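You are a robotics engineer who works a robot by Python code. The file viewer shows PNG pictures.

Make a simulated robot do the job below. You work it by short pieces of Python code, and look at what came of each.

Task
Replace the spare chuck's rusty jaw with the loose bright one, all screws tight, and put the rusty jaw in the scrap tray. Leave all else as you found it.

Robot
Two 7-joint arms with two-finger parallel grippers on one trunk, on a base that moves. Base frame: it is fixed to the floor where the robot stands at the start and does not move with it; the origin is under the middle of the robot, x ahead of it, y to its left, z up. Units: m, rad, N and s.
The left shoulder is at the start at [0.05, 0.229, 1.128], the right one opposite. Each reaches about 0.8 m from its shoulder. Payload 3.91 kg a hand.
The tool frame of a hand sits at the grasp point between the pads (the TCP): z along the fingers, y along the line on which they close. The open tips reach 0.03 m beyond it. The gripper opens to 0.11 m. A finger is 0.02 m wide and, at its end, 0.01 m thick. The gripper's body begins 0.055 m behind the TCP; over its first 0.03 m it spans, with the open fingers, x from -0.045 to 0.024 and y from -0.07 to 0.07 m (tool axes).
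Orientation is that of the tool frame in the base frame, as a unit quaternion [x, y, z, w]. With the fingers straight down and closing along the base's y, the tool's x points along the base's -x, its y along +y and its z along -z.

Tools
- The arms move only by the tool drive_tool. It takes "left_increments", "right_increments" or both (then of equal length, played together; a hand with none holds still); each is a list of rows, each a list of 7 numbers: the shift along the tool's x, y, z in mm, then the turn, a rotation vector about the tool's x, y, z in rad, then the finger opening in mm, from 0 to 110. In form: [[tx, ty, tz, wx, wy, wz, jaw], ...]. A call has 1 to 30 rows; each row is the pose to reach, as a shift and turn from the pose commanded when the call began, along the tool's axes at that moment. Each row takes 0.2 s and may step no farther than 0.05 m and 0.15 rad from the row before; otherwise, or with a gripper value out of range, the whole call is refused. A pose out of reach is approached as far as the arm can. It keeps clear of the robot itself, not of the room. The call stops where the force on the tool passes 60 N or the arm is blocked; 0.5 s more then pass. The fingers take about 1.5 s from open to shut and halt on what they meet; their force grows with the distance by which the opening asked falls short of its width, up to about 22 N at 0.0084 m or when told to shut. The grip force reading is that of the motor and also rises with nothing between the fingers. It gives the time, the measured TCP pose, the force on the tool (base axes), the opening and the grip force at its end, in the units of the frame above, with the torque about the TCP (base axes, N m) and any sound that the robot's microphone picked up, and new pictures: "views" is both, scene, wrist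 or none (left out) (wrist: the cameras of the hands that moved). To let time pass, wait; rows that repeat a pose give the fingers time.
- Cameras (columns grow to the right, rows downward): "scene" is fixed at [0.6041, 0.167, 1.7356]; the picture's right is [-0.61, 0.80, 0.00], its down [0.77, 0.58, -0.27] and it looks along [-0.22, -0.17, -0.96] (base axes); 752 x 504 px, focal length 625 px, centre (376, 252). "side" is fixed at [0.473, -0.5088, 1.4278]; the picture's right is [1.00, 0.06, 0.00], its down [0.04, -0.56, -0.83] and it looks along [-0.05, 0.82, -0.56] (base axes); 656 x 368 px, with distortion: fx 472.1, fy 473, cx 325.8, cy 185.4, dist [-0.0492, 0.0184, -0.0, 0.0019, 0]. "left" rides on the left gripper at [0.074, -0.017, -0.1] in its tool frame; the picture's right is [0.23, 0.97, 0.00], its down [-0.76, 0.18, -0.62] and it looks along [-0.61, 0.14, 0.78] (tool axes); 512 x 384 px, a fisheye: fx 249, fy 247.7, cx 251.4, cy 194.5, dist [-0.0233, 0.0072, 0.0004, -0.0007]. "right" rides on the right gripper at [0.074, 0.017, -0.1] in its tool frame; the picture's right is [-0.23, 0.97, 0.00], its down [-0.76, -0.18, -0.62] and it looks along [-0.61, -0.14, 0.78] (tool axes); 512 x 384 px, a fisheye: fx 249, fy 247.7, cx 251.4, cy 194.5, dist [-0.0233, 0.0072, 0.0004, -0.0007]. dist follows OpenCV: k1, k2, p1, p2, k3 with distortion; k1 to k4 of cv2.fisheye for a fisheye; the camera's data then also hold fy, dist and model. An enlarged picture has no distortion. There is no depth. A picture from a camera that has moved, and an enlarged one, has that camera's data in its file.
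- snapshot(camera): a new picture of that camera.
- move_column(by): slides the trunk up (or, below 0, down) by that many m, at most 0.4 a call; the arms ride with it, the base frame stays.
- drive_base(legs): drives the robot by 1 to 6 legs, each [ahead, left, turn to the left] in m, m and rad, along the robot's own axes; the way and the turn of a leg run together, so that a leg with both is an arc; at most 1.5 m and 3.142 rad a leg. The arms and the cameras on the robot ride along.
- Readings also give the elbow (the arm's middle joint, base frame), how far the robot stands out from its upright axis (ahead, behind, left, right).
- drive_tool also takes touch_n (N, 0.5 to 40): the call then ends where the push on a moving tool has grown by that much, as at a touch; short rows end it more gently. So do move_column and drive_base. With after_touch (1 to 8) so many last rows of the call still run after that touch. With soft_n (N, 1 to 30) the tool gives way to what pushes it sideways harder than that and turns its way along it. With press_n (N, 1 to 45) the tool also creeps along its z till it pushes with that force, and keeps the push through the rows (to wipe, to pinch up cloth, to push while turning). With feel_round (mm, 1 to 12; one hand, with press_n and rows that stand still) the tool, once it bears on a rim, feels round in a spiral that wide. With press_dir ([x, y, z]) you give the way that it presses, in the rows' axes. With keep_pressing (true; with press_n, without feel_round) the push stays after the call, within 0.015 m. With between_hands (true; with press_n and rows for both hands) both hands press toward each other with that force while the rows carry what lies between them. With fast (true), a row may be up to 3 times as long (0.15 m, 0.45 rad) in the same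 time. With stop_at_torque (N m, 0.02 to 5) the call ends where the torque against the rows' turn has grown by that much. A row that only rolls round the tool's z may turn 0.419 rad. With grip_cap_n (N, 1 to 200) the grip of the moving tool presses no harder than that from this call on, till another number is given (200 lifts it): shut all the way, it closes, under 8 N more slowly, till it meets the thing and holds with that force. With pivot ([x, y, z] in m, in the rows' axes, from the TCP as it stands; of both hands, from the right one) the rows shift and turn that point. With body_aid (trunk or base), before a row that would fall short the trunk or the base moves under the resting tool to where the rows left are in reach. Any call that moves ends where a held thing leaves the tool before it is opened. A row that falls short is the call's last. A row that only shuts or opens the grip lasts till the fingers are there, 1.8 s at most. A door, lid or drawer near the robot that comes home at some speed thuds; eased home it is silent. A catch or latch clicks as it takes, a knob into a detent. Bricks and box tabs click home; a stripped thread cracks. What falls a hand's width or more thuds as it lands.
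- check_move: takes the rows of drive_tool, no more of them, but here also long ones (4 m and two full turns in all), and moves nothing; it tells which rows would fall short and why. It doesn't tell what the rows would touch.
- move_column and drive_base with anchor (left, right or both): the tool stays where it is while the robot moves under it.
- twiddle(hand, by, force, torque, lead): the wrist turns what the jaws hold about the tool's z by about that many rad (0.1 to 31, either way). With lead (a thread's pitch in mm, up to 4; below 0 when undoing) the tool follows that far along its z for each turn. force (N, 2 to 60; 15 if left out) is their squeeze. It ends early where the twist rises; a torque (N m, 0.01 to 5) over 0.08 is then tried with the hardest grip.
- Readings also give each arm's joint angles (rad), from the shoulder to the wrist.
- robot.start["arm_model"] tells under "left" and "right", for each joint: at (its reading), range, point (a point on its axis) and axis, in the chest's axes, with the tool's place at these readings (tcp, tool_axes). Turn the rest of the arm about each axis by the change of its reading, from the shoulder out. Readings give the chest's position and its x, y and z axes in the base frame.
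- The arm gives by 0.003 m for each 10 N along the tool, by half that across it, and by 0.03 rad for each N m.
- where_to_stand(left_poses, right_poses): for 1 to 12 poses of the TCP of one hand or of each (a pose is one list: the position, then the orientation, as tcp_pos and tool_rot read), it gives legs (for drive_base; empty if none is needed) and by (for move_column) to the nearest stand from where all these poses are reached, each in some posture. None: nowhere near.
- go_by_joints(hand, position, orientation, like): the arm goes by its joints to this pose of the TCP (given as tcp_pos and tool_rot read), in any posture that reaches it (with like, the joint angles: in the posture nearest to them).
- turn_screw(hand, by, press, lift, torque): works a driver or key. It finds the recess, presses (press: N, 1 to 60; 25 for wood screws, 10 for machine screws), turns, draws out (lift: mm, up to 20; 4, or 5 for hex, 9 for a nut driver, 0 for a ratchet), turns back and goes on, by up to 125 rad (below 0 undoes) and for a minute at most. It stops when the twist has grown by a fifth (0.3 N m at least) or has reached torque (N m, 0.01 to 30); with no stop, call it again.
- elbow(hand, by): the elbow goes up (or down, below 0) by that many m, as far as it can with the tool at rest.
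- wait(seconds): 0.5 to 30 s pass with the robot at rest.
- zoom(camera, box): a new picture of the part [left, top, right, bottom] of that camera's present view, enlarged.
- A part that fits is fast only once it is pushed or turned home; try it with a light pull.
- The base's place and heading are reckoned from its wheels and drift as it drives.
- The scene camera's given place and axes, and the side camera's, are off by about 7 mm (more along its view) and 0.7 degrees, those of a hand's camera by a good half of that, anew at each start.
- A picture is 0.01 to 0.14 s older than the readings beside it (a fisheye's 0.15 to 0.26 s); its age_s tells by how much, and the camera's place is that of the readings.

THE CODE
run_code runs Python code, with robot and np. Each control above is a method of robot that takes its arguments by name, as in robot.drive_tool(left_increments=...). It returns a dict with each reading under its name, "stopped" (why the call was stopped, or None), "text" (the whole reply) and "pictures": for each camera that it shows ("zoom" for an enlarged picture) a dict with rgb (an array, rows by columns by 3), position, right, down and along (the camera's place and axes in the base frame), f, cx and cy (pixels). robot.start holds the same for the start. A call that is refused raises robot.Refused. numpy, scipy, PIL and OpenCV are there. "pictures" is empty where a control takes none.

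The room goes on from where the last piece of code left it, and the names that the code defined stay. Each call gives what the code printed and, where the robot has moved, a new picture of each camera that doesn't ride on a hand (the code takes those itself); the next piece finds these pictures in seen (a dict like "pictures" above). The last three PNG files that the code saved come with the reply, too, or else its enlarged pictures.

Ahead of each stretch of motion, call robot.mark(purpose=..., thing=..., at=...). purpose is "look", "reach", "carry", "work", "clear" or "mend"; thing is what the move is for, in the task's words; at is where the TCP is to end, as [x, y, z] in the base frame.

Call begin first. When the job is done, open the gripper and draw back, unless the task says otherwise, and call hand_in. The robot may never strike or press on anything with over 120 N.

Request:
begin()

```text
The code runs in /workdir/runs/start0.
clock: 0.0
left_tcp_pos: [0.402, 0.2637, 1.0564]
left_tool_rot: [-0.001, 1.0, 0.0, 0.0]
left_ft_force: [1.4, -0.2, 0.2]
left_ft_torque: [0.03, 0.03, 0.03]
left_grip_width: 0.1102
left_finger_force: 0.1
left_joint angles: [1.646, 1.03, -1.267, 1.96, -1.388, 1.894, -2.175]
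left_elbow: [0.2245, 0.4833, 1.1462]
right_tcp_pos: [0.3323, -0.1175, 1.1584]
right_tool_rot: [0.0, 1.0, 0.001, 0.0]
right_ft_force: [-0.3, -0.4, 0.6]
right_ft_torque: [0.01, 0.01, -0.03]
right_grip_width: 0.1099
right_finger_force: 0.0
right_joint angles: [1.864, 0.579, -1.127, 1.944, -1.079, 2.011, -1.606]
right_elbow: [0.3056, -0.3841, 1.2155]
trunk travel left (down, up): [-0.348, 0.155]
robot x, y, heading: [-0.0008, 0.0015, 0.001]
stands out: [0.45, 0.295, 0.553, 0.451]
chest position: [-0.0001, -0.0003, 1.128]
chest axes: [[1.0, 0.0, 0.0], [0.0, 1.0, 0.0], [0.0, 0.0, 1.0]]
at 0 s; pictures: scene, side
```

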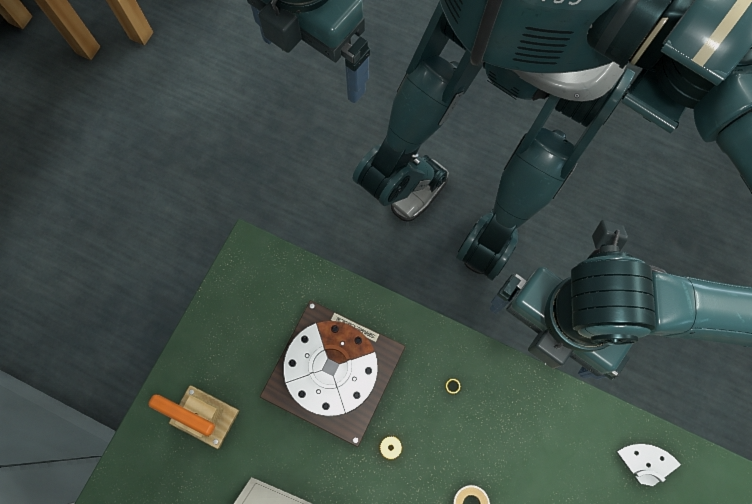

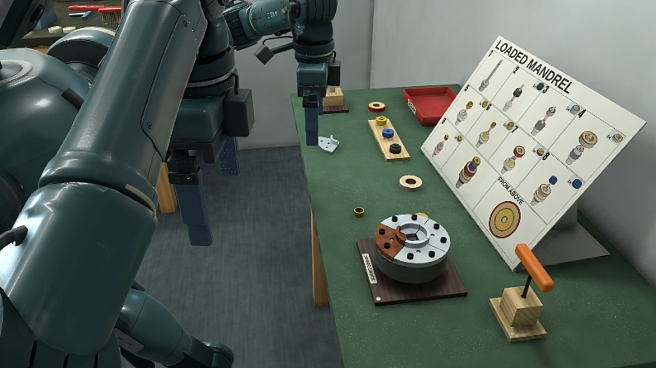

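```python
from PIL import Image
import cv2, json
print(robot.start.keys())
for k,v in robot.start['pictures'].items():
    print(k,{a:b for a,b in v.items() if a!='rgb'})
print(robot.start['arm_model'])
def Z(cam,box,name):
    r=robot.zoom(camera=cam,box=box); p=r['pictures']['zoom']; Image.fromarray(p['rgb']).save(name); print(name,p['rgb'].shape,{a:b for a,b in p.items() if a!='rgb'}); return p
zc1=Z('scene',[265,300,405,440],'a.png')
zc2=Z('side',[350,200,475,310],'b.png')
zj1=Z('scene',[605,425,695,500],'c.png')
```

```text
dict_keys(['stopped', 'text', 'clock', 'left_tcp_pos', 'left_tool_rot', 'left_ft_force', 'left_ft_torque', 'left_grip_width', 'left_finger_force', 'left_joint angles', 'left_elbow', 'right_tcp_pos', 'right_tool_rot', 'right_ft_force', 'right_ft_torque', 'right_grip_width', 'right_finger_force', 'right_joint angles', 'right_elbow', 'trunk travel left (down, up)', 'robot x, y, heading', 'stands out', 'chest position', 'chest axes', 'pictures', 'arm_model'])
scene {'position': array([0.6041, 0.167 , 1.7356]), 'right': array([-0.6056,  0.7957,  0.    ]), 'down': array([ 0.7653,  0.5825, -0.2739]), 'along': array([-0.218 , -0.1659, -0.9618]), 'f': 624.6, 'cx': 376.0, 'cy': 252.0, 'age_s': 0.104}
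right {'position': array([ 0.2594, -0.1006,  1.2609]), 'right': array([0.2282, 0.9736, 0.0012]), 'down': array([ 0.7616, -0.1794,  0.6227]), 'along': array([ 0.6066, -0.1412, -0.7824]), 'f': 249.0, 'cx': 251.4, 'cy': 194.5, 'fy': 247.7, 'dist': array([-0.0233,  0.0072,  0.0004, -0.0007]), 'model': 'fisheye', 'age_s': 0.157}
left {'position': array([0.3287, 0.2462, 1.1563]), 'right': array([-2.276e-01,  9.738e-01, -3.000e-04]), 'down': array([0.7621, 0.1783, 0.6224]), 'along': array([ 0.6061,  0.1414, -0.7828]), 'f': 249.0, 'cx': 251.4, 'cy': 194.5, 'fy': 247.7, 'dist': array([-0.0233,  0.0072,  0.0004, -0.0007]), 'model': 'fisheye', 'age_s': 0.166}
side {'position': array([ 0.473 , -0.5088,  1.4278]), 'right': array([0.9981, 0.0621, 0.    ]), 'down': array([ 0.035 , -0.5629, -0.8258]), 'along': array([-0.0512,  0.8242, -0.5639]), 'f': 472.1, 'cx': 325.8, 'cy': 185.4, 'fy': 473.0, 'dist': array([-0.0492,  0.0184, -0.    ,  0.0019,  0.    ]), 'model': 'radial', 'age_s': 0.103}
{'left': {'at': [1.64619, 1.03027, -1.26693, 1.96018, -1.38754, 1.89403, -2.1752], 'range': [[-1.15192, 2.96706], [-0.40143, 2.56563], [-2.56563, 2.56563], [0.03491, 2.51327], [-2.86234, 2.86234], [-2.00713, 2.00713], [-3.00197, 3.00197]], 'point': [[0.05, 0.1646, 0.0], [0.05, 0.229, 0.0], [0.0977, 0.3087, 0.0036], [0.225, 0.485, 0.0192], [0.2922, 0.4222, 0.0532], [0.4022, 0.2632, 0.1181], [0.4022, 0.2631, 0.0631]], 'axis': [[0.0, -1.0, 0.0], [-0.0753, 0.0, 0.9972], [-0.5132, -0.8574, -0.0387], [0.3276, -0.154, -0.9322], [-0.5391, 0.7798, -0.3182], [0.8226, 0.5686, -0.0003], [-0.0001, 0.0007, 1.0]], 'slides': [False, False, False, False, False, False, False], 'tcp': [0.4022, 0.263, -0.0719], 'tool_axes': [[-1.0, -0.0004, -0.0001], [-0.0004, 1.0, -0.0007], [0.0001, -0.0007, -1.0]]}, 'right': {'at': [1.86384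, 0.57875, -1.12713, 1.94499, -1.07844, 2.00992, -1.60535], 'range': [[-1.15192, 2.96706], [-0.40143, 2.56563], [-2.56563, 2.56563], [0.03491, 2.51327], [-2.86234, 2.86234], [-2.00713, 2.00713], [-3.00197, 3.00197]], 'point': [[0.05, -0.1646, 0.0], [0.05, -0.229, 0.0], [0.1245, -0.2799, 0.0225], [0.3054, -0.3834, 0.0861], [0.3259, -0.3013, 0.1356], [0.3324, -0.117, 0.2227], [0.3324, -0.1169, 0.1677]], 'axis': [[0.0, -1.0, 0.0], [0.2889, 0.0, -0.9574], [0.8014, -0.547, 0.2419], [-0.4857, -0.3594, 0.7968], [0.0318, 0.9037, 0.427], [-0.9994, 0.0352, -0.0002], [0.0002, 0.0019, -1.0]], 'slides': [False, False, False, False, False, False, False], 'tcp': [0.3325, -0.1166, 0.0327], 'tool_axes': [[-1.0, 0.0006, -0.0002], [0.0006, 1.0, 0.0019], [0.0002, 0.0019, -1.0]]}}
a.png (504, 752, 3) {'position': array([0.6041, 0.167 , 1.7356]), 'right': array([-0.6056,  0.7957,  0.    ]), 'down': array([ 0.7653,  0.5825, -0.2739]), 'along': array([-0.218 , -0.1659, -0.9618]), 'f': 2248.7, 'cx': 523.6, 'cy': -172.8, 'age_s': 0.104}
b.png (373, 656, 3) {'position': array([ 0.473 , -0.5088,  1.4278]), 'right': array([0.9981, 0.0621, 0.    ]), 'down': array([ 0.035 , -0.5629, -0.8258]), 'along': array([-0.0512,  0.8242, -0.5639]), 'f': 1592.6, 'cx': 33.9, 'cy': -49.4, 'age_s': 0.103}
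c.png (504, 752, 3) {'position': array([0.6041, 0.167 , 1.7356]), 'right': array([-0.6056,  0.7957,  0.    ]), 'down': array([ 0.7653,  0.5825, -0.2739]), 'along': array([-0.218 , -0.1659, -0.9618]), 'f': 4197.5, 'cx': -1465.3, 'cy': -1162.6, 'age_s': 0.104}
at 0 s; pictures: a.png, b.png, c.png
```

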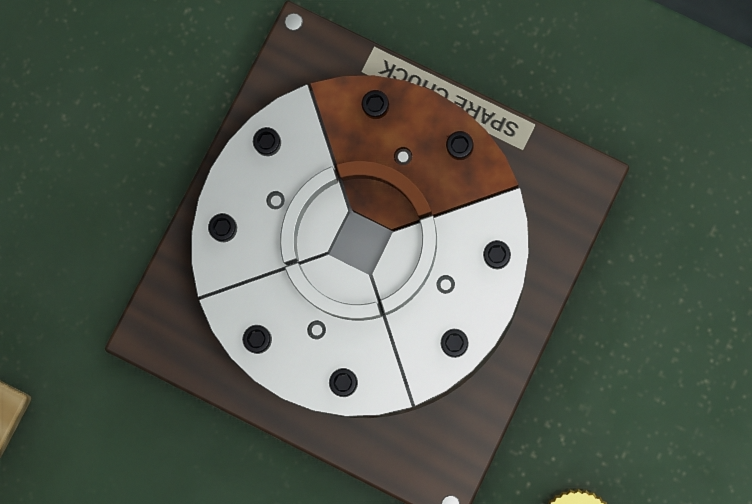

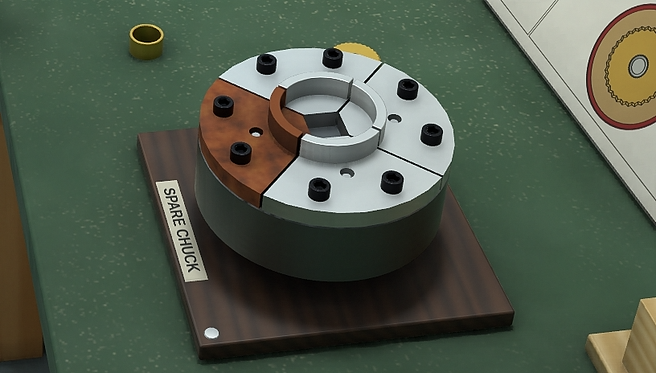

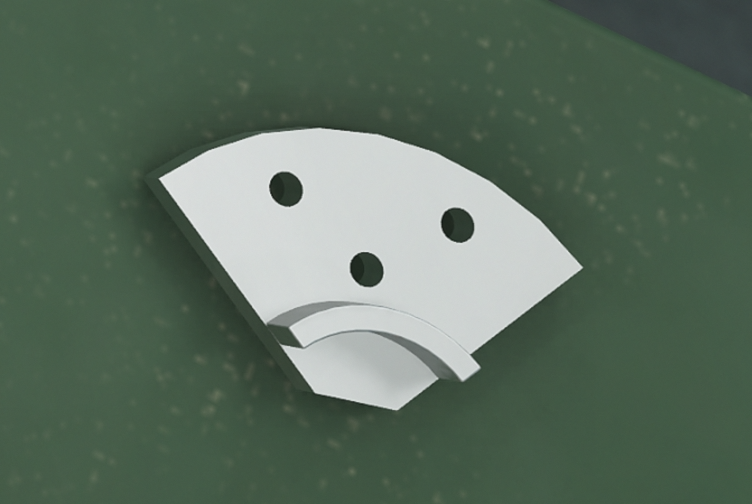

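```python
zk1=Z('scene',[135,375,255,455],'a.png')
zk2=Z('side',[465,235,585,350],'b.png')
zt2=Z('side',[295,70,475,175],'c.png')
```

```text
a.png (504, 752, 3) {'position': array([0.6041, 0.167 , 1.7356]), 'right': array([-0.6056,  0.7957,  0.    ]), 'down': array([ 0.7653,  0.5825, -0.2739]), 'along': array([-0.218 , -0.1659, -0.9618]), 'f': 3914.3, 'cx': 1510.3, 'cy': -769.5, 'age_s': 0.104}
b.png (373, 656, 3) {'position': array([ 0.473 , -0.5088,  1.4278]), 'right': array([0.9981, 0.0621, 0.    ]), 'down': array([ 0.035 , -0.5629, -0.8258]), 'along': array([-0.0512,  0.8242, -0.5639]), 'f': 1502.4, 'cx': -312.7, 'cy': -158.2, 'age_s': 0.103}
c.png (373, 656, 3) {'position': array([ 0.473 , -0.5088,  1.4278]), 'right': array([0.9981, 0.0621, 0.    ]), 'down': array([ 0.035 , -0.5629, -0.8258]), 'along': array([-0.0512,  0.8242, -0.5639]), 'f': 1668.9, 'cx': 117.5, 'cy': 409.6, 'age_s': 0.103}
at 0 s; pictures: a.png, b.png, c.png
```

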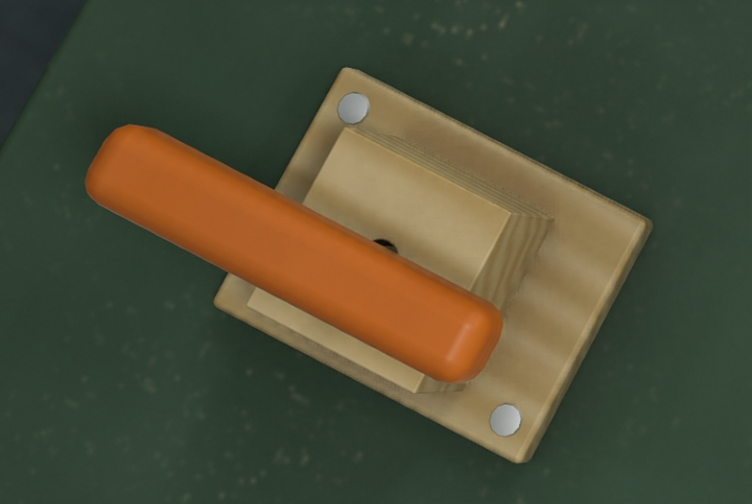

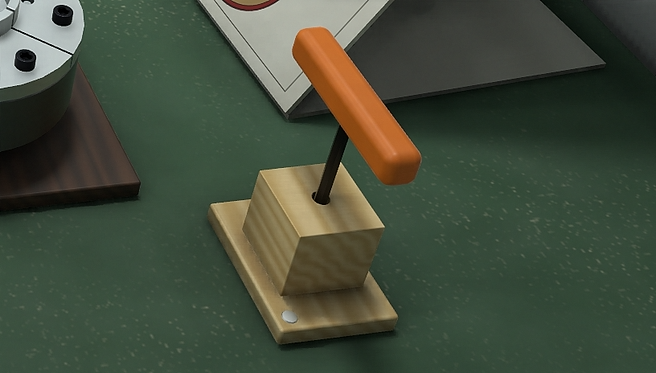

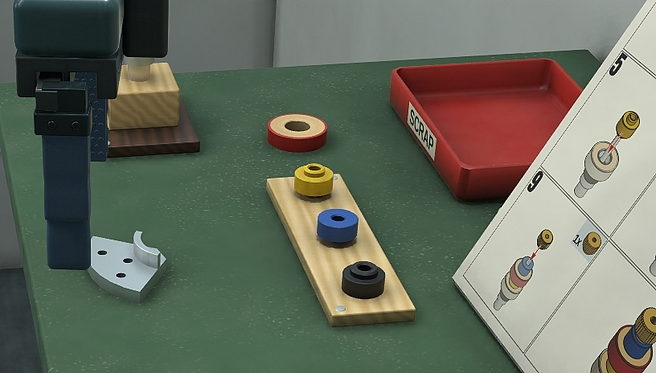

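```python
def S(cam,name,scale=2):
    r=robot.snapshot(camera=cam); p=r['pictures'][cam]; im=Image.fromarray(p['rgb']); im.resize((im.width*scale,im.height*scale),Image.LANCZOS).save(name); return p
l0=S('left','a.png'); r0=S('right','b.png')
zp=Z('side',[410,25,655,280],'c.png')
```

```text
c.png (373, 656, 3) {'position': array([ 0.473 , -0.5088,  1.4278]), 'right': array([0.9981, 0.0621, 0.    ]), 'down': array([ 0.035 , -0.5629, -0.8258]), 'along': array([-0.0512,  0.8242, -0.5639]), 'f': 678.0, 'cx': 169.9, 'cy': 234.7, 'age_s': 0.103}
at 0 s; pictures: a.png, b.png, c.png
```

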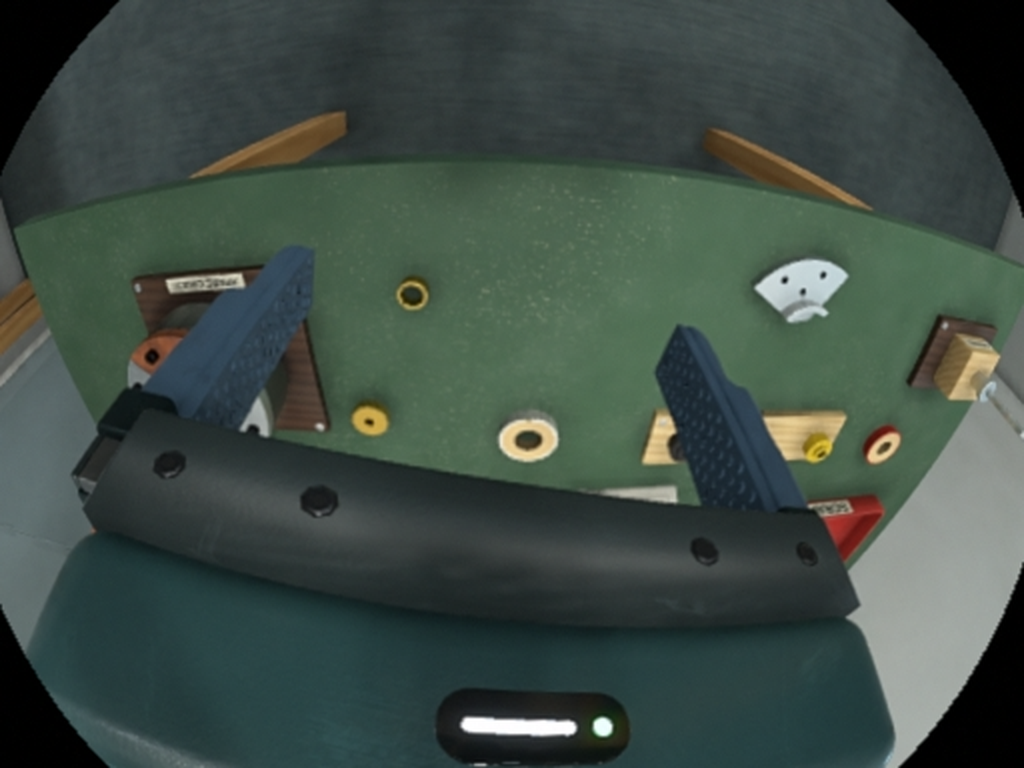

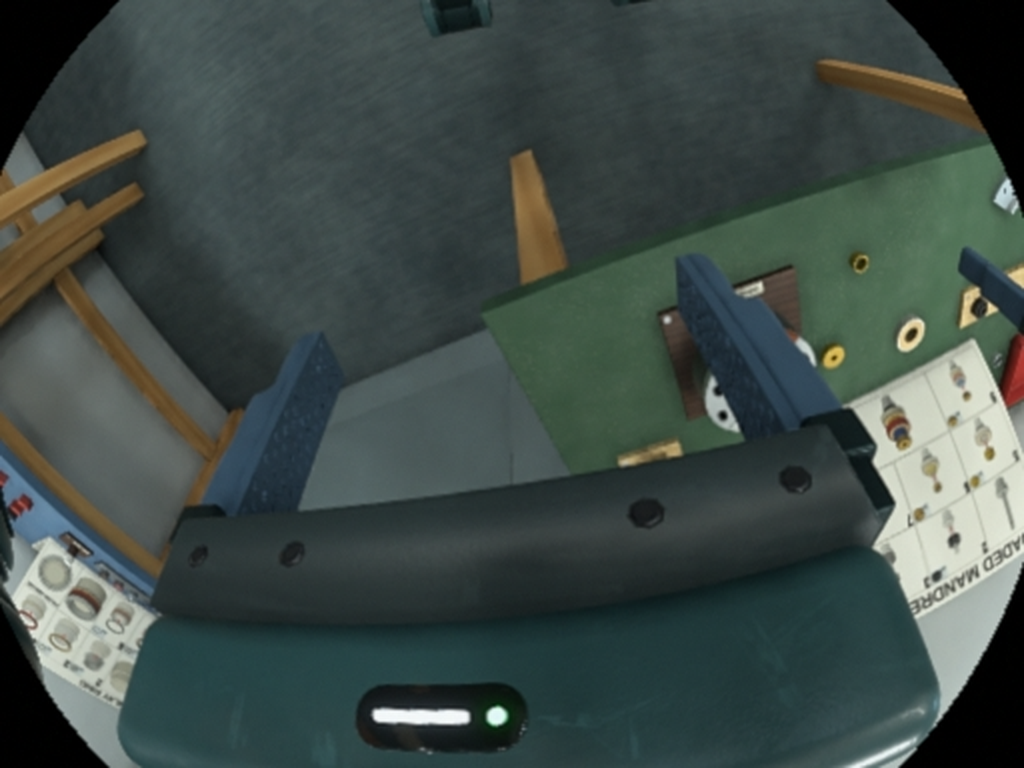

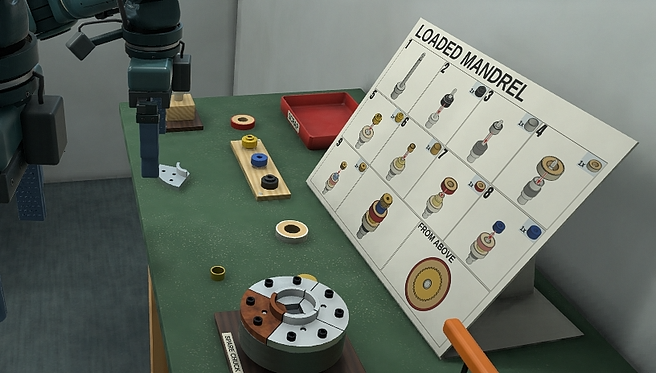

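```python
from scipy.spatial.transform import Rotation as Rot
np.set_printoptions(precision=4,suppress=True,linewidth=160)
def Z(cam,box,name=None,scale=1):
    r=robot.zoom(camera=cam,box=[float(b) for b in box]); p=r['pictures']['zoom']; p['cam']=cam
    for h in('left','right'):
        if h+'_tcp_pos' in r: p[h+'_pos']=np.array(r[h+'_tcp_pos']); p[h+'_rot']=np.array(r[h+'_tool_rot'])
    if name:
        im=Image.fromarray(p['rgb'])
        if scale!=1: im=im.resize((int(im.width*scale),int(im.height*scale)),Image.LANCZOS)
        im.save(name)
    return p
def camR(p):
    M=np.stack([p['right'],p['down'],p['along']],1); U,s,V=np.linalg.svd(M); return U@V
def ray(p,u,v):
    if 'dist' in p:
        K=np.array([[p['f'],0,p['cx']],[0,p['fy'],p['cy']],[0,0,1]])
        pt=np.array([[[u,v]]],float)
        n=(cv2.fisheye.undistortPoints(pt,K,np.array(p['dist'])) if p['model']=='fisheye' else cv2.undistortPoints(pt,K,np.array(p['dist'])))[0,0]
    else: n=np.array([(u-p['cx'])/p['f'],(v-p['cy'])/p['f']])
    d=camR(p)@np.array([n[0],n[1],1]); return np.array(p['position']),d/np.linalg.norm(d)
def tri(*obs):
    A=np.zeros((3,3));b=np.zeros(3);rs=[ray(*o) for o in obs]
    for o,d in rs:
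        P=np.eye(3)-np.outer(d,d);A+=P;b+=P@o
    X=np.linalg.solve(A,b)
    return X,[round(1000*np.linalg.norm(np.cross(X-o,d)),2) for o,d in rs]
def onz(p,u,v,z):
    o,d=ray(p,u,v); return o+d*(z-o[2])/d[2]
for n,a,b in [('sA',(375,102),(240,149)),('sB',(459,144),(223,102)),('pin',(403,156),(256,132)),('bolt',(294,21),(211,333)),('s3',(497,254),(267,59)),('s4',(454,343),(332,53)),('s5',(343,383),(408,85)),('s6',(256,339),(432,130)),('s7',(221,227),(392,178)),('s8',(266,141),(319,185))]:
    print(n,tri((zc1,*a),(zc2,*b)))
print('hole',tri((zk1,384,253),(zk2,321,198)))
print('kbolt',tri((zk1,353,107),(zk2,290,316)))
print('jaw holes',tri((zj1,286,189),(zt2,120,275)),tri((zj1,457,225),(zt2,101,252)),tri((zj1,366,269),(zt2,127,260)))
r=robot.zoom(camera='side',box=[370,210,420,265]); print(r.keys())
za=Z('scene',[305,312,385,372],'a.png',1.5)
zb=Z('side',[365,208,455,265],'b.png',2)
zl=Z('left',[365,115,435,175],'c.png',2)
print({a:b for a,b in zl.items() if a!='rgb'})
```

```text
sA (array([0.5349, 0.0494, 0.9391]), [np.float64(1.64), np.float64(1.64)])
sB (array([0.5285, 0.0823, 0.9393]), [np.float64(1.82), np.float64(1.82)])
pin (array([0.5436, 0.0684, 0.9334]), [np.float64(1.58), np.float64(1.58)])
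bolt (array([ 0.5239, -0.0047,  0.8754]), [np.float64(1.51), np.float64(1.51)])
s3 (array([0.5511, 0.1164, 0.9398]), [np.float64(1.59), np.float64(1.59)])
s4 (array([0.5838, 0.1231, 0.9399]), [np.float64(1.89), np.float64(1.89)])
s5 (array([0.618 , 0.1009, 0.9394]), [np.float64(1.49), np.float64(1.49)])
s6 (array([0.6247, 0.0678, 0.9396]), [np.float64(1.45), np.float64(1.45)])
s7 (array([0.6022, 0.0338, 0.9393]), [np.float64(1.59), np.float64(1.59)])
s8 (array([0.5692, 0.0273, 0.9391]), [np.float64(1.68), np.float64(1.68)])
hole (array([ 0.7279, -0.0255,  0.9157]), [np.float64(0.11), np.float64(0.11)])
kbolt (array([ 0.7146, -0.0601,  0.8766]), [np.float64(0.77), np.float64(0.77)])
jaw holes (array([0.4173, 0.4575, 0.8744]), [np.float64(2.82), np.float64(2.82)]) (array([0.4027, 0.4874, 0.8748]), [np.float64(3.04), np.float64(3.04)]) (array([0.4208, 0.4774, 0.8749]), [np.float64(2.8), np.float64(2.8)])
dict_keys(['stopped', 'text', '6.77 times; it has an f, cx and cy of its own', 'pictures'])
{'position': array([0.3287, 0.2462, 1.1563]), 'right': array([-0.2276,  0.9738, -0.0003]), 'down': array([0.7621, 0.1783, 0.6224]), 'along': array([ 0.6061,  0.1414, -0.7828]), 'f': 1074.1, 'cx': -531.6, 'cy': 528.9, 'age_s': 0.166, 'cam': 'left'}
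at 0 s; pictures: a.png, b.png, c.png
```

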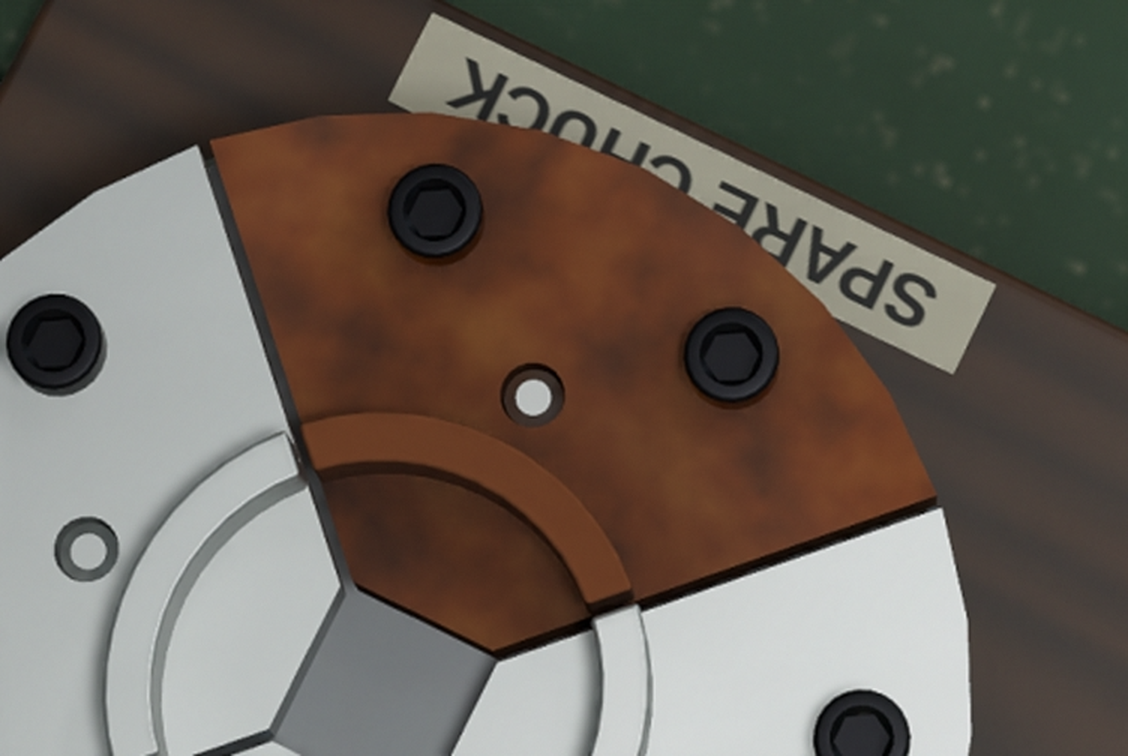

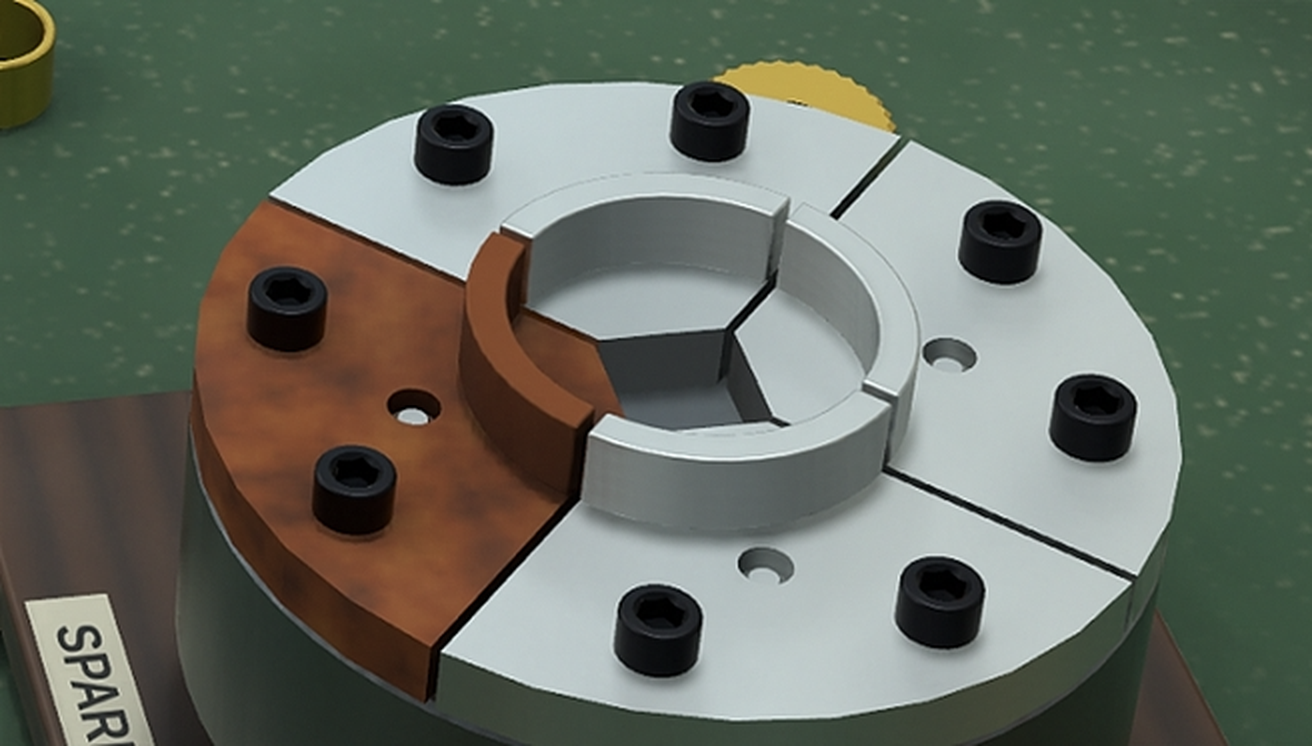

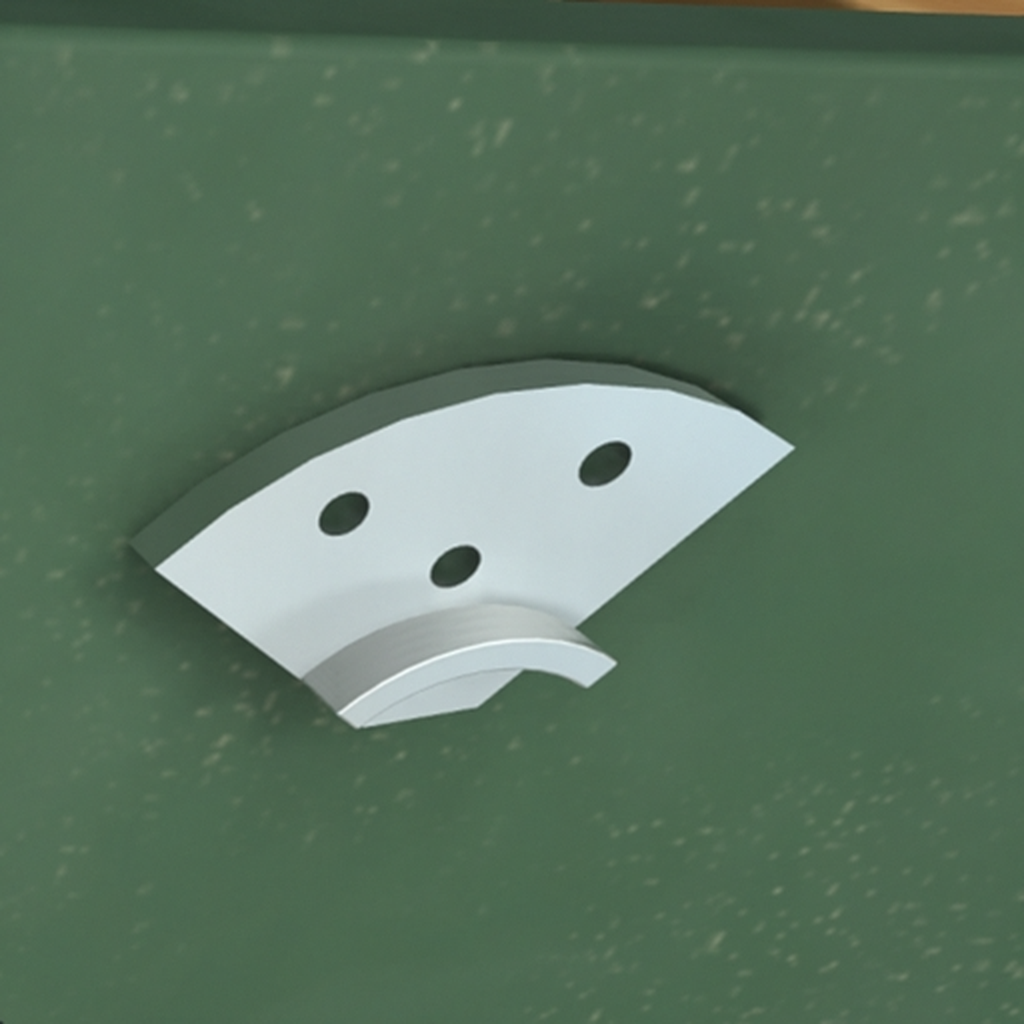

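```python
sc0=robot.start['pictures']['scene']; sd0=robot.start['pictures']['side']
zt=0.867
print('table corner',onz(sc0,240,220,zt),onz(sc0,751,459,zt))
print('side edge',onz(sd0,343,367,zt),onz(sd0,291,95,zt),onz(sd0,458,84,zt))
print('poster low corner',tri((sc0,251,478),(sd0,514,270)),onz(sd0,421,149,zt+0.003))
for n,uv in [('tray near-left bottom',(458,198)),('tray far-left bottom',(390,106))]: print(n,onz(zt2,*uv,zt))
for n,uv in [('tray near-left top',(460,168)),('tray far-left top',(391,70)),('far right top',(552,59))]: print(n,onz(zt2,*uv,zt+0.035))
print('tray from left cam',onz(l0,880/2,497/2,zt),onz(l0,885/2,515/2,zt+0.035))
print('mandrel base',onz(l0,940/2,316/2,zt+.01),onz(l0,908/2,385/2,zt+.01))
print('poster top corners',tri((sd0,646,123),(r0,915/2,620/2)))
zk3=Z('side',[495,238,565,300],'a.png',2)
zk4=Z('scene',[140,385,225,442],'b.png',1.5)
zt3=Z('side',[395,75,475,135],'c.png',2)
```

```text
table corner [ 0.4893 -0.1712  0.867 ] [0.3335 0.5837 0.867 ]
side edge [ 0.4721 -0.1222  0.867 ] [0.2909 0.773  0.867 ] [0.7952 0.89   0.867 ]
poster low corner (array([0.7504, 0.074 , 0.8722]), [np.float64(0.3), np.float64(0.3)]) [0.6375 0.4725 0.87  ]
tray near-left bottom [0.6537 0.6003 0.867 ]
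tray far-left bottom [0.6158 0.761  0.867 ]
tray near-left top [0.6487 0.5779 0.902 ]
tray far-left top [0.6127 0.7514 0.902 ]
far right top [0.744  0.7821 0.902 ]
tray from left cam [0.6139 0.7952 0.867 ] [0.6086 0.7733 0.902 ]
mandrel base [0.378  0.6503 0.877 ] [0.4532 0.6676 0.877 ]
poster top corners (array([1.0724, 0.416 , 1.0318]), [np.float64(44.29), np.float64(44.29)])
at 0 s; pictures: a.png, b.png, c.png
```

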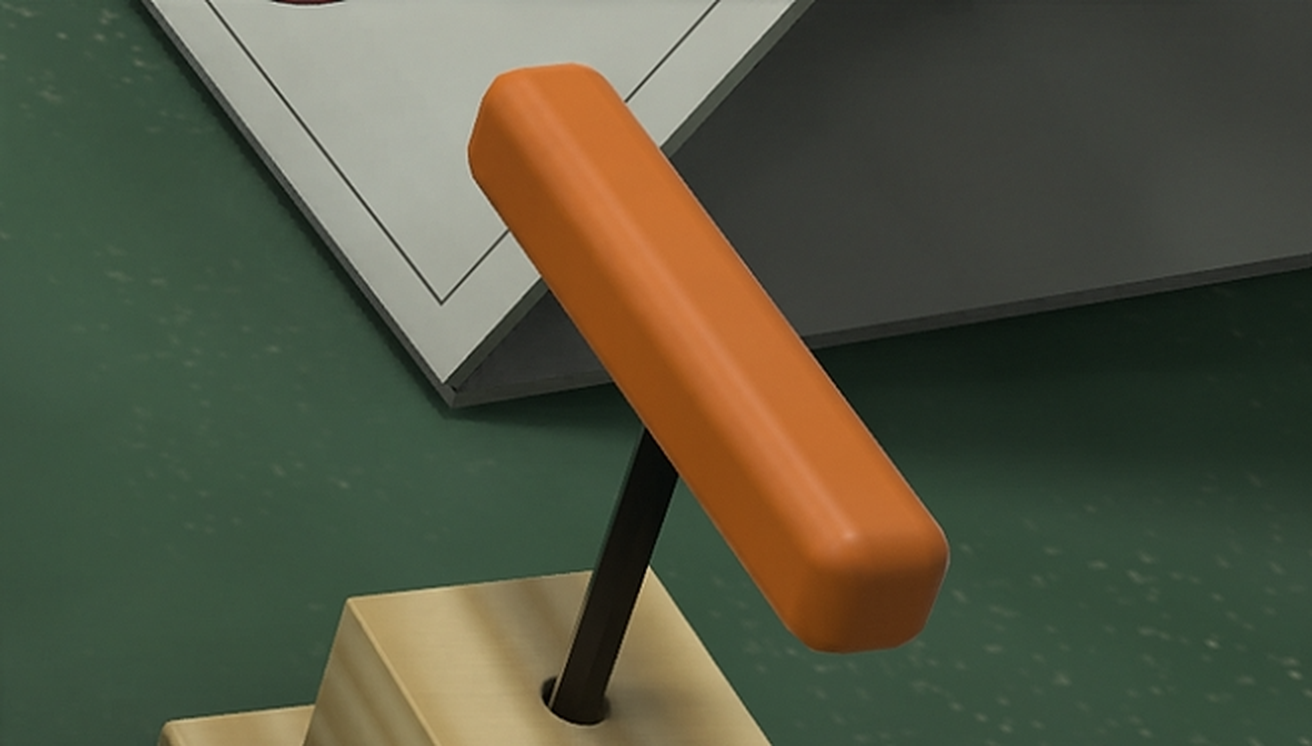

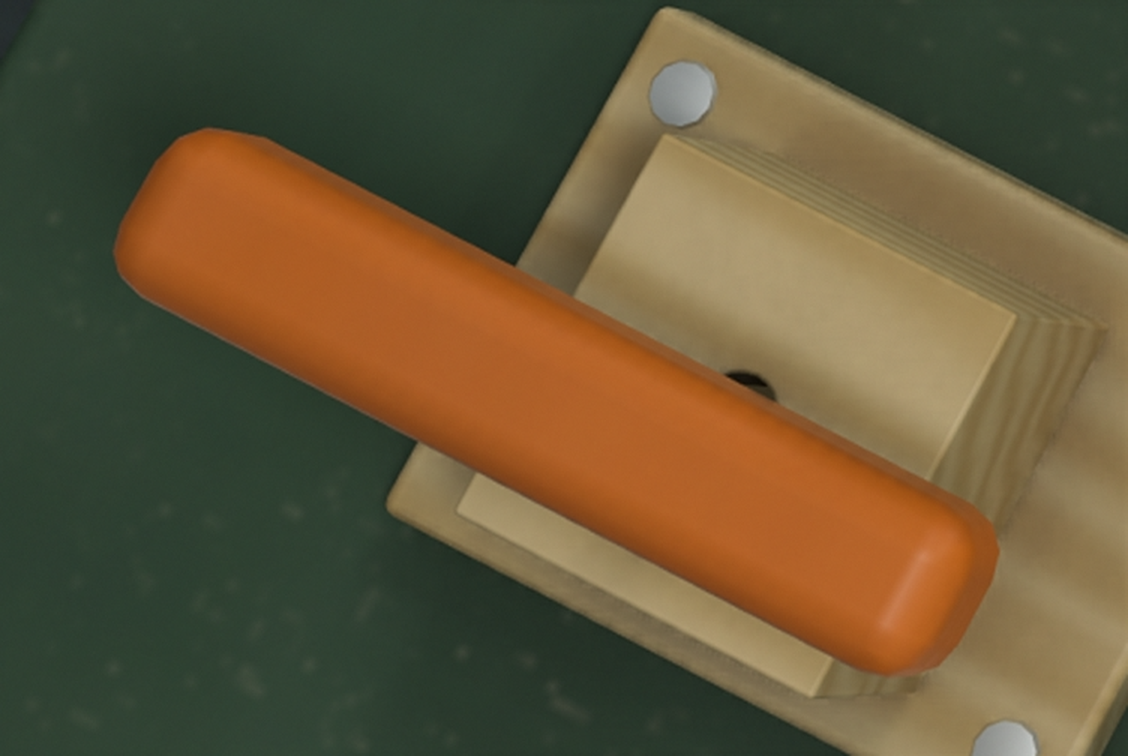

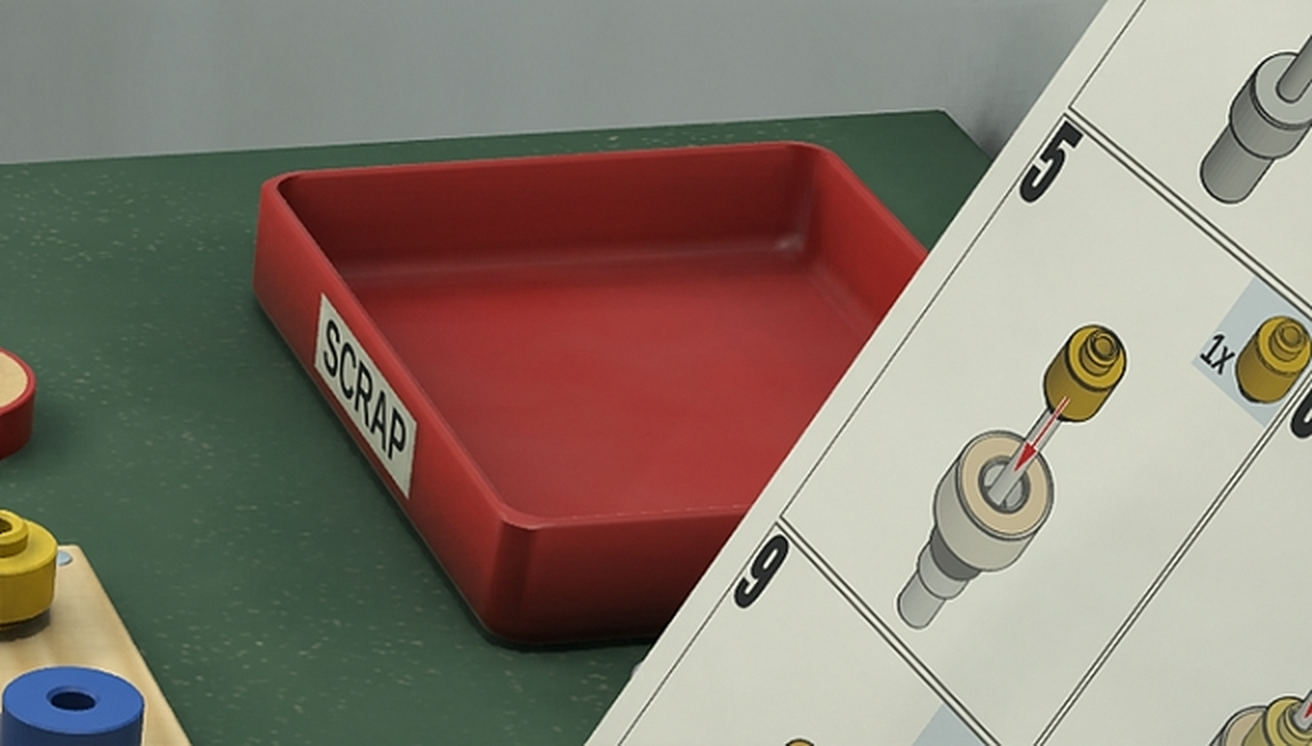

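```python
D=np.diag([-1.,1,-1])
def Ry(deg): return Rot.from_euler('z',deg,degrees=True).as_matrix()@D
def pose(p,deg): return list(map(float,p))+list(map(float,Rot.from_matrix(Ry(deg)).as_quat()))
L=[pose([0.535,0.05,0.97],101),pose([0.535,0.05,1.03],101),pose([0.42,0.475,0.905],116),pose([0.70,0.70,0.91],101),pose([0.70,0.70,0.98],101)]
Rr=[pose([0.729,-0.027,0.975],-79),pose([0.729,-0.027,1.07],-79),pose([0.53,0.08,1.05],-79),pose([0.53,0.08,1.05],-140)]
r=robot.where_to_stand(left_poses=L,right_poses=Rr); print(r['text'])
AM=robot.start['arm_model']
def fk(h,q):
    m=AM[h]; R=np.eye(3); t=np.zeros(3); pts=[]
    for i in range(7):
        a=np.array(m['axis'][i]); a=a/np.linalg.norm(a); p=np.array(m['point'][i])
        pts.append(R@p+t)
        Ri=Rot.from_rotvec(a*(q[i]-m['at'][i])).as_matrix()
        t=R@(p-Ri@p)+t; R=R@Ri
    return R@np.array(m['tcp'])+t, R@np.array(m['tool_axes']).T, np.array(pts)
for h in('left','right'):
    P=np.array(AM[h]['point']); print(np.linalg.norm(P[3]-P[1]),np.linalg.norm(P[5]-P[3]))
    q=np.array(AM[h]['at'])
    for e in (0.035,0.3,0.6,1.0,2.5):
        q[3]=e; _,_,pts=fk(h,q); print(e,np.linalg.norm(pts[5]-pts[1]))
# knees/feet
print('knee R',tri((sc0,383,178),(sd0,0,0))[0]*0, onz(sc0,383,190,0.45),onz(sc0,487,262,0.45),onz(sc0,405,218,0.03), 'chest front',onz(sc0,530,68,1.0),onz(sc0,565,100,0.85))
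```

```text
legs: [[0.225, 0.075, 0.0], [0.0, 0.0, -0.262]]
by: 0.1
0.3106921949454154 0.3006264958382744
0.035 0.6106157402964131
0.3 0.6091364034588251
0.6 0.5945872274082292
1.0 0.5545230875377348
2.5 0.23049066585435882
0.31061508334271215 0.3005952760773197
0.035 0.6105051762207906
0.3 0.6090325873922275
0.6 0.5944932074791855
1.0 0.5544453110346311
2.5 0.23049354250068824
knee R [ 0. -0.  0.] [ 0.1904 -0.1285  0.45  ] [0.1871 0.1468 0.45  ] [ 0.0858 -0.1224  0.03  ] chest front [0.1092 0.049  1.    ] [0.0229 0.1009 0.85  ]
at 0 s; pictures: scene, side
```

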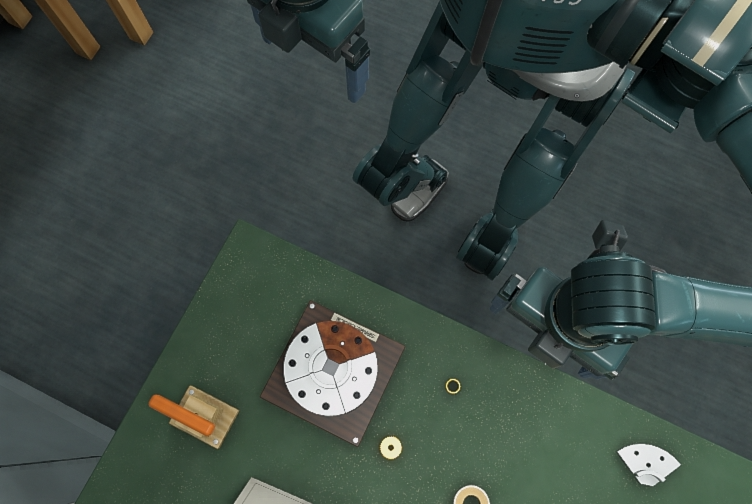

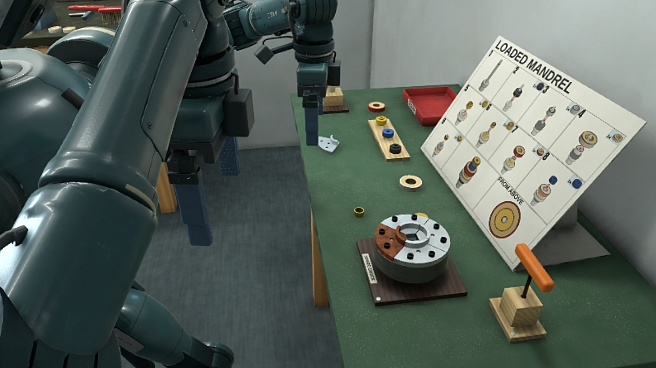

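```python
def rows_from(p0,R0,wps):
    out=[]
    for p,R,j in wps:
        out.append(list(map(float,R0.T@(np.array(p)-p0)*1000))+list(map(float,Rot.from_matrix(R0.T@R).as_rotvec()))+[float(j)])
    return out
off=np.array([0.135,0.146,0.08])
pl=np.array([0.4022,0.263,1.056]); pr=np.array([0.3325,-0.117,1.1605])
Lw=[([0.50,0.30,1.08],60),([0.535,0.05,1.03],101),([0.535,0.05,0.97],101),([0.535,0.05,1.02],101),([0.417,0.457,0.96],101),([0.417,0.457,0.915],101),([0.403,0.487,0.95],101),([0.403,0.487,0.915],101),([0.552,0.07,1.02],101),([0.552,0.07,0.965],101),([0.5,0.3,1.02],101),([0.56,0.55,1.0],101),([0.69,0.665,0.99],101),([0.69,0.665,0.91],101),([0.69,0.665,0.99],101),([0.43,0.482,0.97],116),([0.43,0.482,0.905],116),([0.46,0.35,1.0],110)]
r=robot.check_move(left_increments=rows_from(pl,Ry(0),[(np.array(p)-off,Ry(a),30) for p,a in Lw])); print(r['text'])
Rw=[([0.729,-0.027,1.07],-79),([0.729,-0.027,0.975],-79),([0.729,-0.027,1.07],-79),([0.535,0.05,1.05],-79),([0.535,0.05,1.05],-150),([0.535,0.05,1.05],0),([0.55,-0.15,1.08],-79)]
r=robot.check_move(right_increments=rows_from(pr,Ry(0),[(np.array(p)-off,Ry(a),30) for p,a in Rw])); print(r['text']); print(r.keys())
```

```text
every row is in reach
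every row is in reach
dict_keys(['stopped', 'text', 'every row is in reach', 'pictures'])
at 0 s; pictures: scene, side
```

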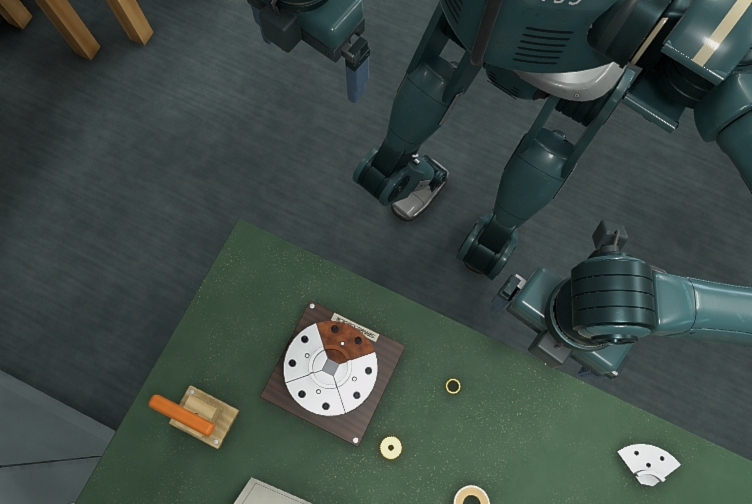

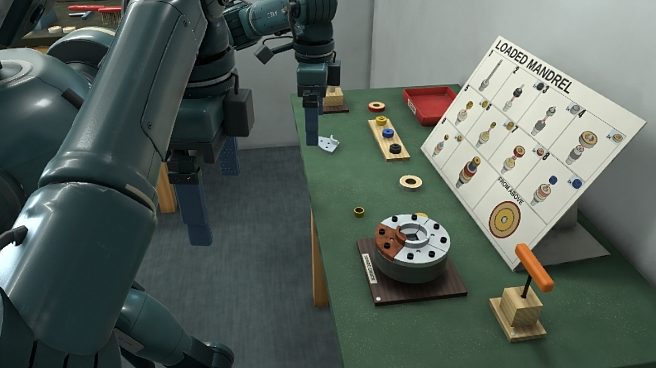

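```python
import time,pickle
def tiles(cam,x0,y0,x1,y1,w,h):
    out=[]
    for y in np.linspace(y0,y1-h,max(1,int(np.ceil((y1-y0-h)/(h*0.9)))+1)):
        for x in np.linspace(x0,x1-w,max(1,int(np.ceil((x1-x0-w)/(w*0.9)))+1)):
            try: out.append(Z(cam,[x,y,x+w,y+h]))
            except Exception as e: print(cam,x,y,e)
    return out
t=time.time()
T_scene=tiles('scene',120,230,752,504,150,100)
T_side=tiles('side',295,90,610,368,160,91)
T_left0=tiles('left',60,75,470,255,100,90)
T_right0=tiles('right',240,70,480,240,90,90)
print(len(T_scene),len(T_side),len(T_left0),len(T_right0),time.time()-t)
CAL={c:np.zeros(6) for c in('scene','side','left','right')}
def cpose(p,cal=None):
    c=(cal or CAL)[p['cam']]; R=camR(p)
    return np.array(p['position'])+R@c[:3], R@Rot.from_rotvec(c[3:]).as_matrix()
def proj(p,X,cal=None):
    o,R=cpose(p,cal); Y=(np.asarray(X)-o)@R
    z=np.where(Y[...,2]>1e-3,Y[...,2],np.nan)
    return np.stack([p['f']*Y[...,0]/z+p['cx']-0.5,p['f']*Y[...,1]/z+p['cy']-0.5],-1)
def ray(p,u,v):
    o,R=cpose(p); d=R@np.array([(u+0.5-p['cx'])/p['f'],(v+0.5-p['cy'])/p['f'],1]); return o,d/np.linalg.norm(d)
def ortho(ts,x0,x1,y0,y1,z,res):
    xs=np.arange(x0,x1,res); ys=np.arange(y0,y1,res)
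    G=np.stack(list(np.meshgrid(xs,ys,indexing='ij'))+[np.full((len(xs),len(ys)),z)],-1)
    out=np.zeros(G.shape[:2]+(3,),np.uint8); best=np.zeros(G.shape[:2])
    for p in ts:
        uv=np.nan_to_num(proj(p,G),nan=-1e4).astype(np.float32); H,W=p['rgb'].shape[:2]
        m=np.minimum(np.minimum(uv[...,0],W-1-uv[...,0]),np.minimum(uv[...,1],H-1-uv[...,1]))
        if m.max()<=0: continue
        im=cv2.remap(p['rgb'],uv[...,0],uv[...,1],cv2.INTER_CUBIC); k=m>best; out[k]=im[k]; best[k]=m[k]
    return out   # rows: +x, cols: +y
for n,ts in(('a',T_scene),('b',T_side),('c',T_left0)):
    Image.fromarray(ortho(ts,0.3,0.85,-0.2,0.8,0.867,0.0007)).save(n+'.png')
```

```text
15 12 15 6 35.36368942260742
at 0 s; pictures: a.png, b.png, c.png
```

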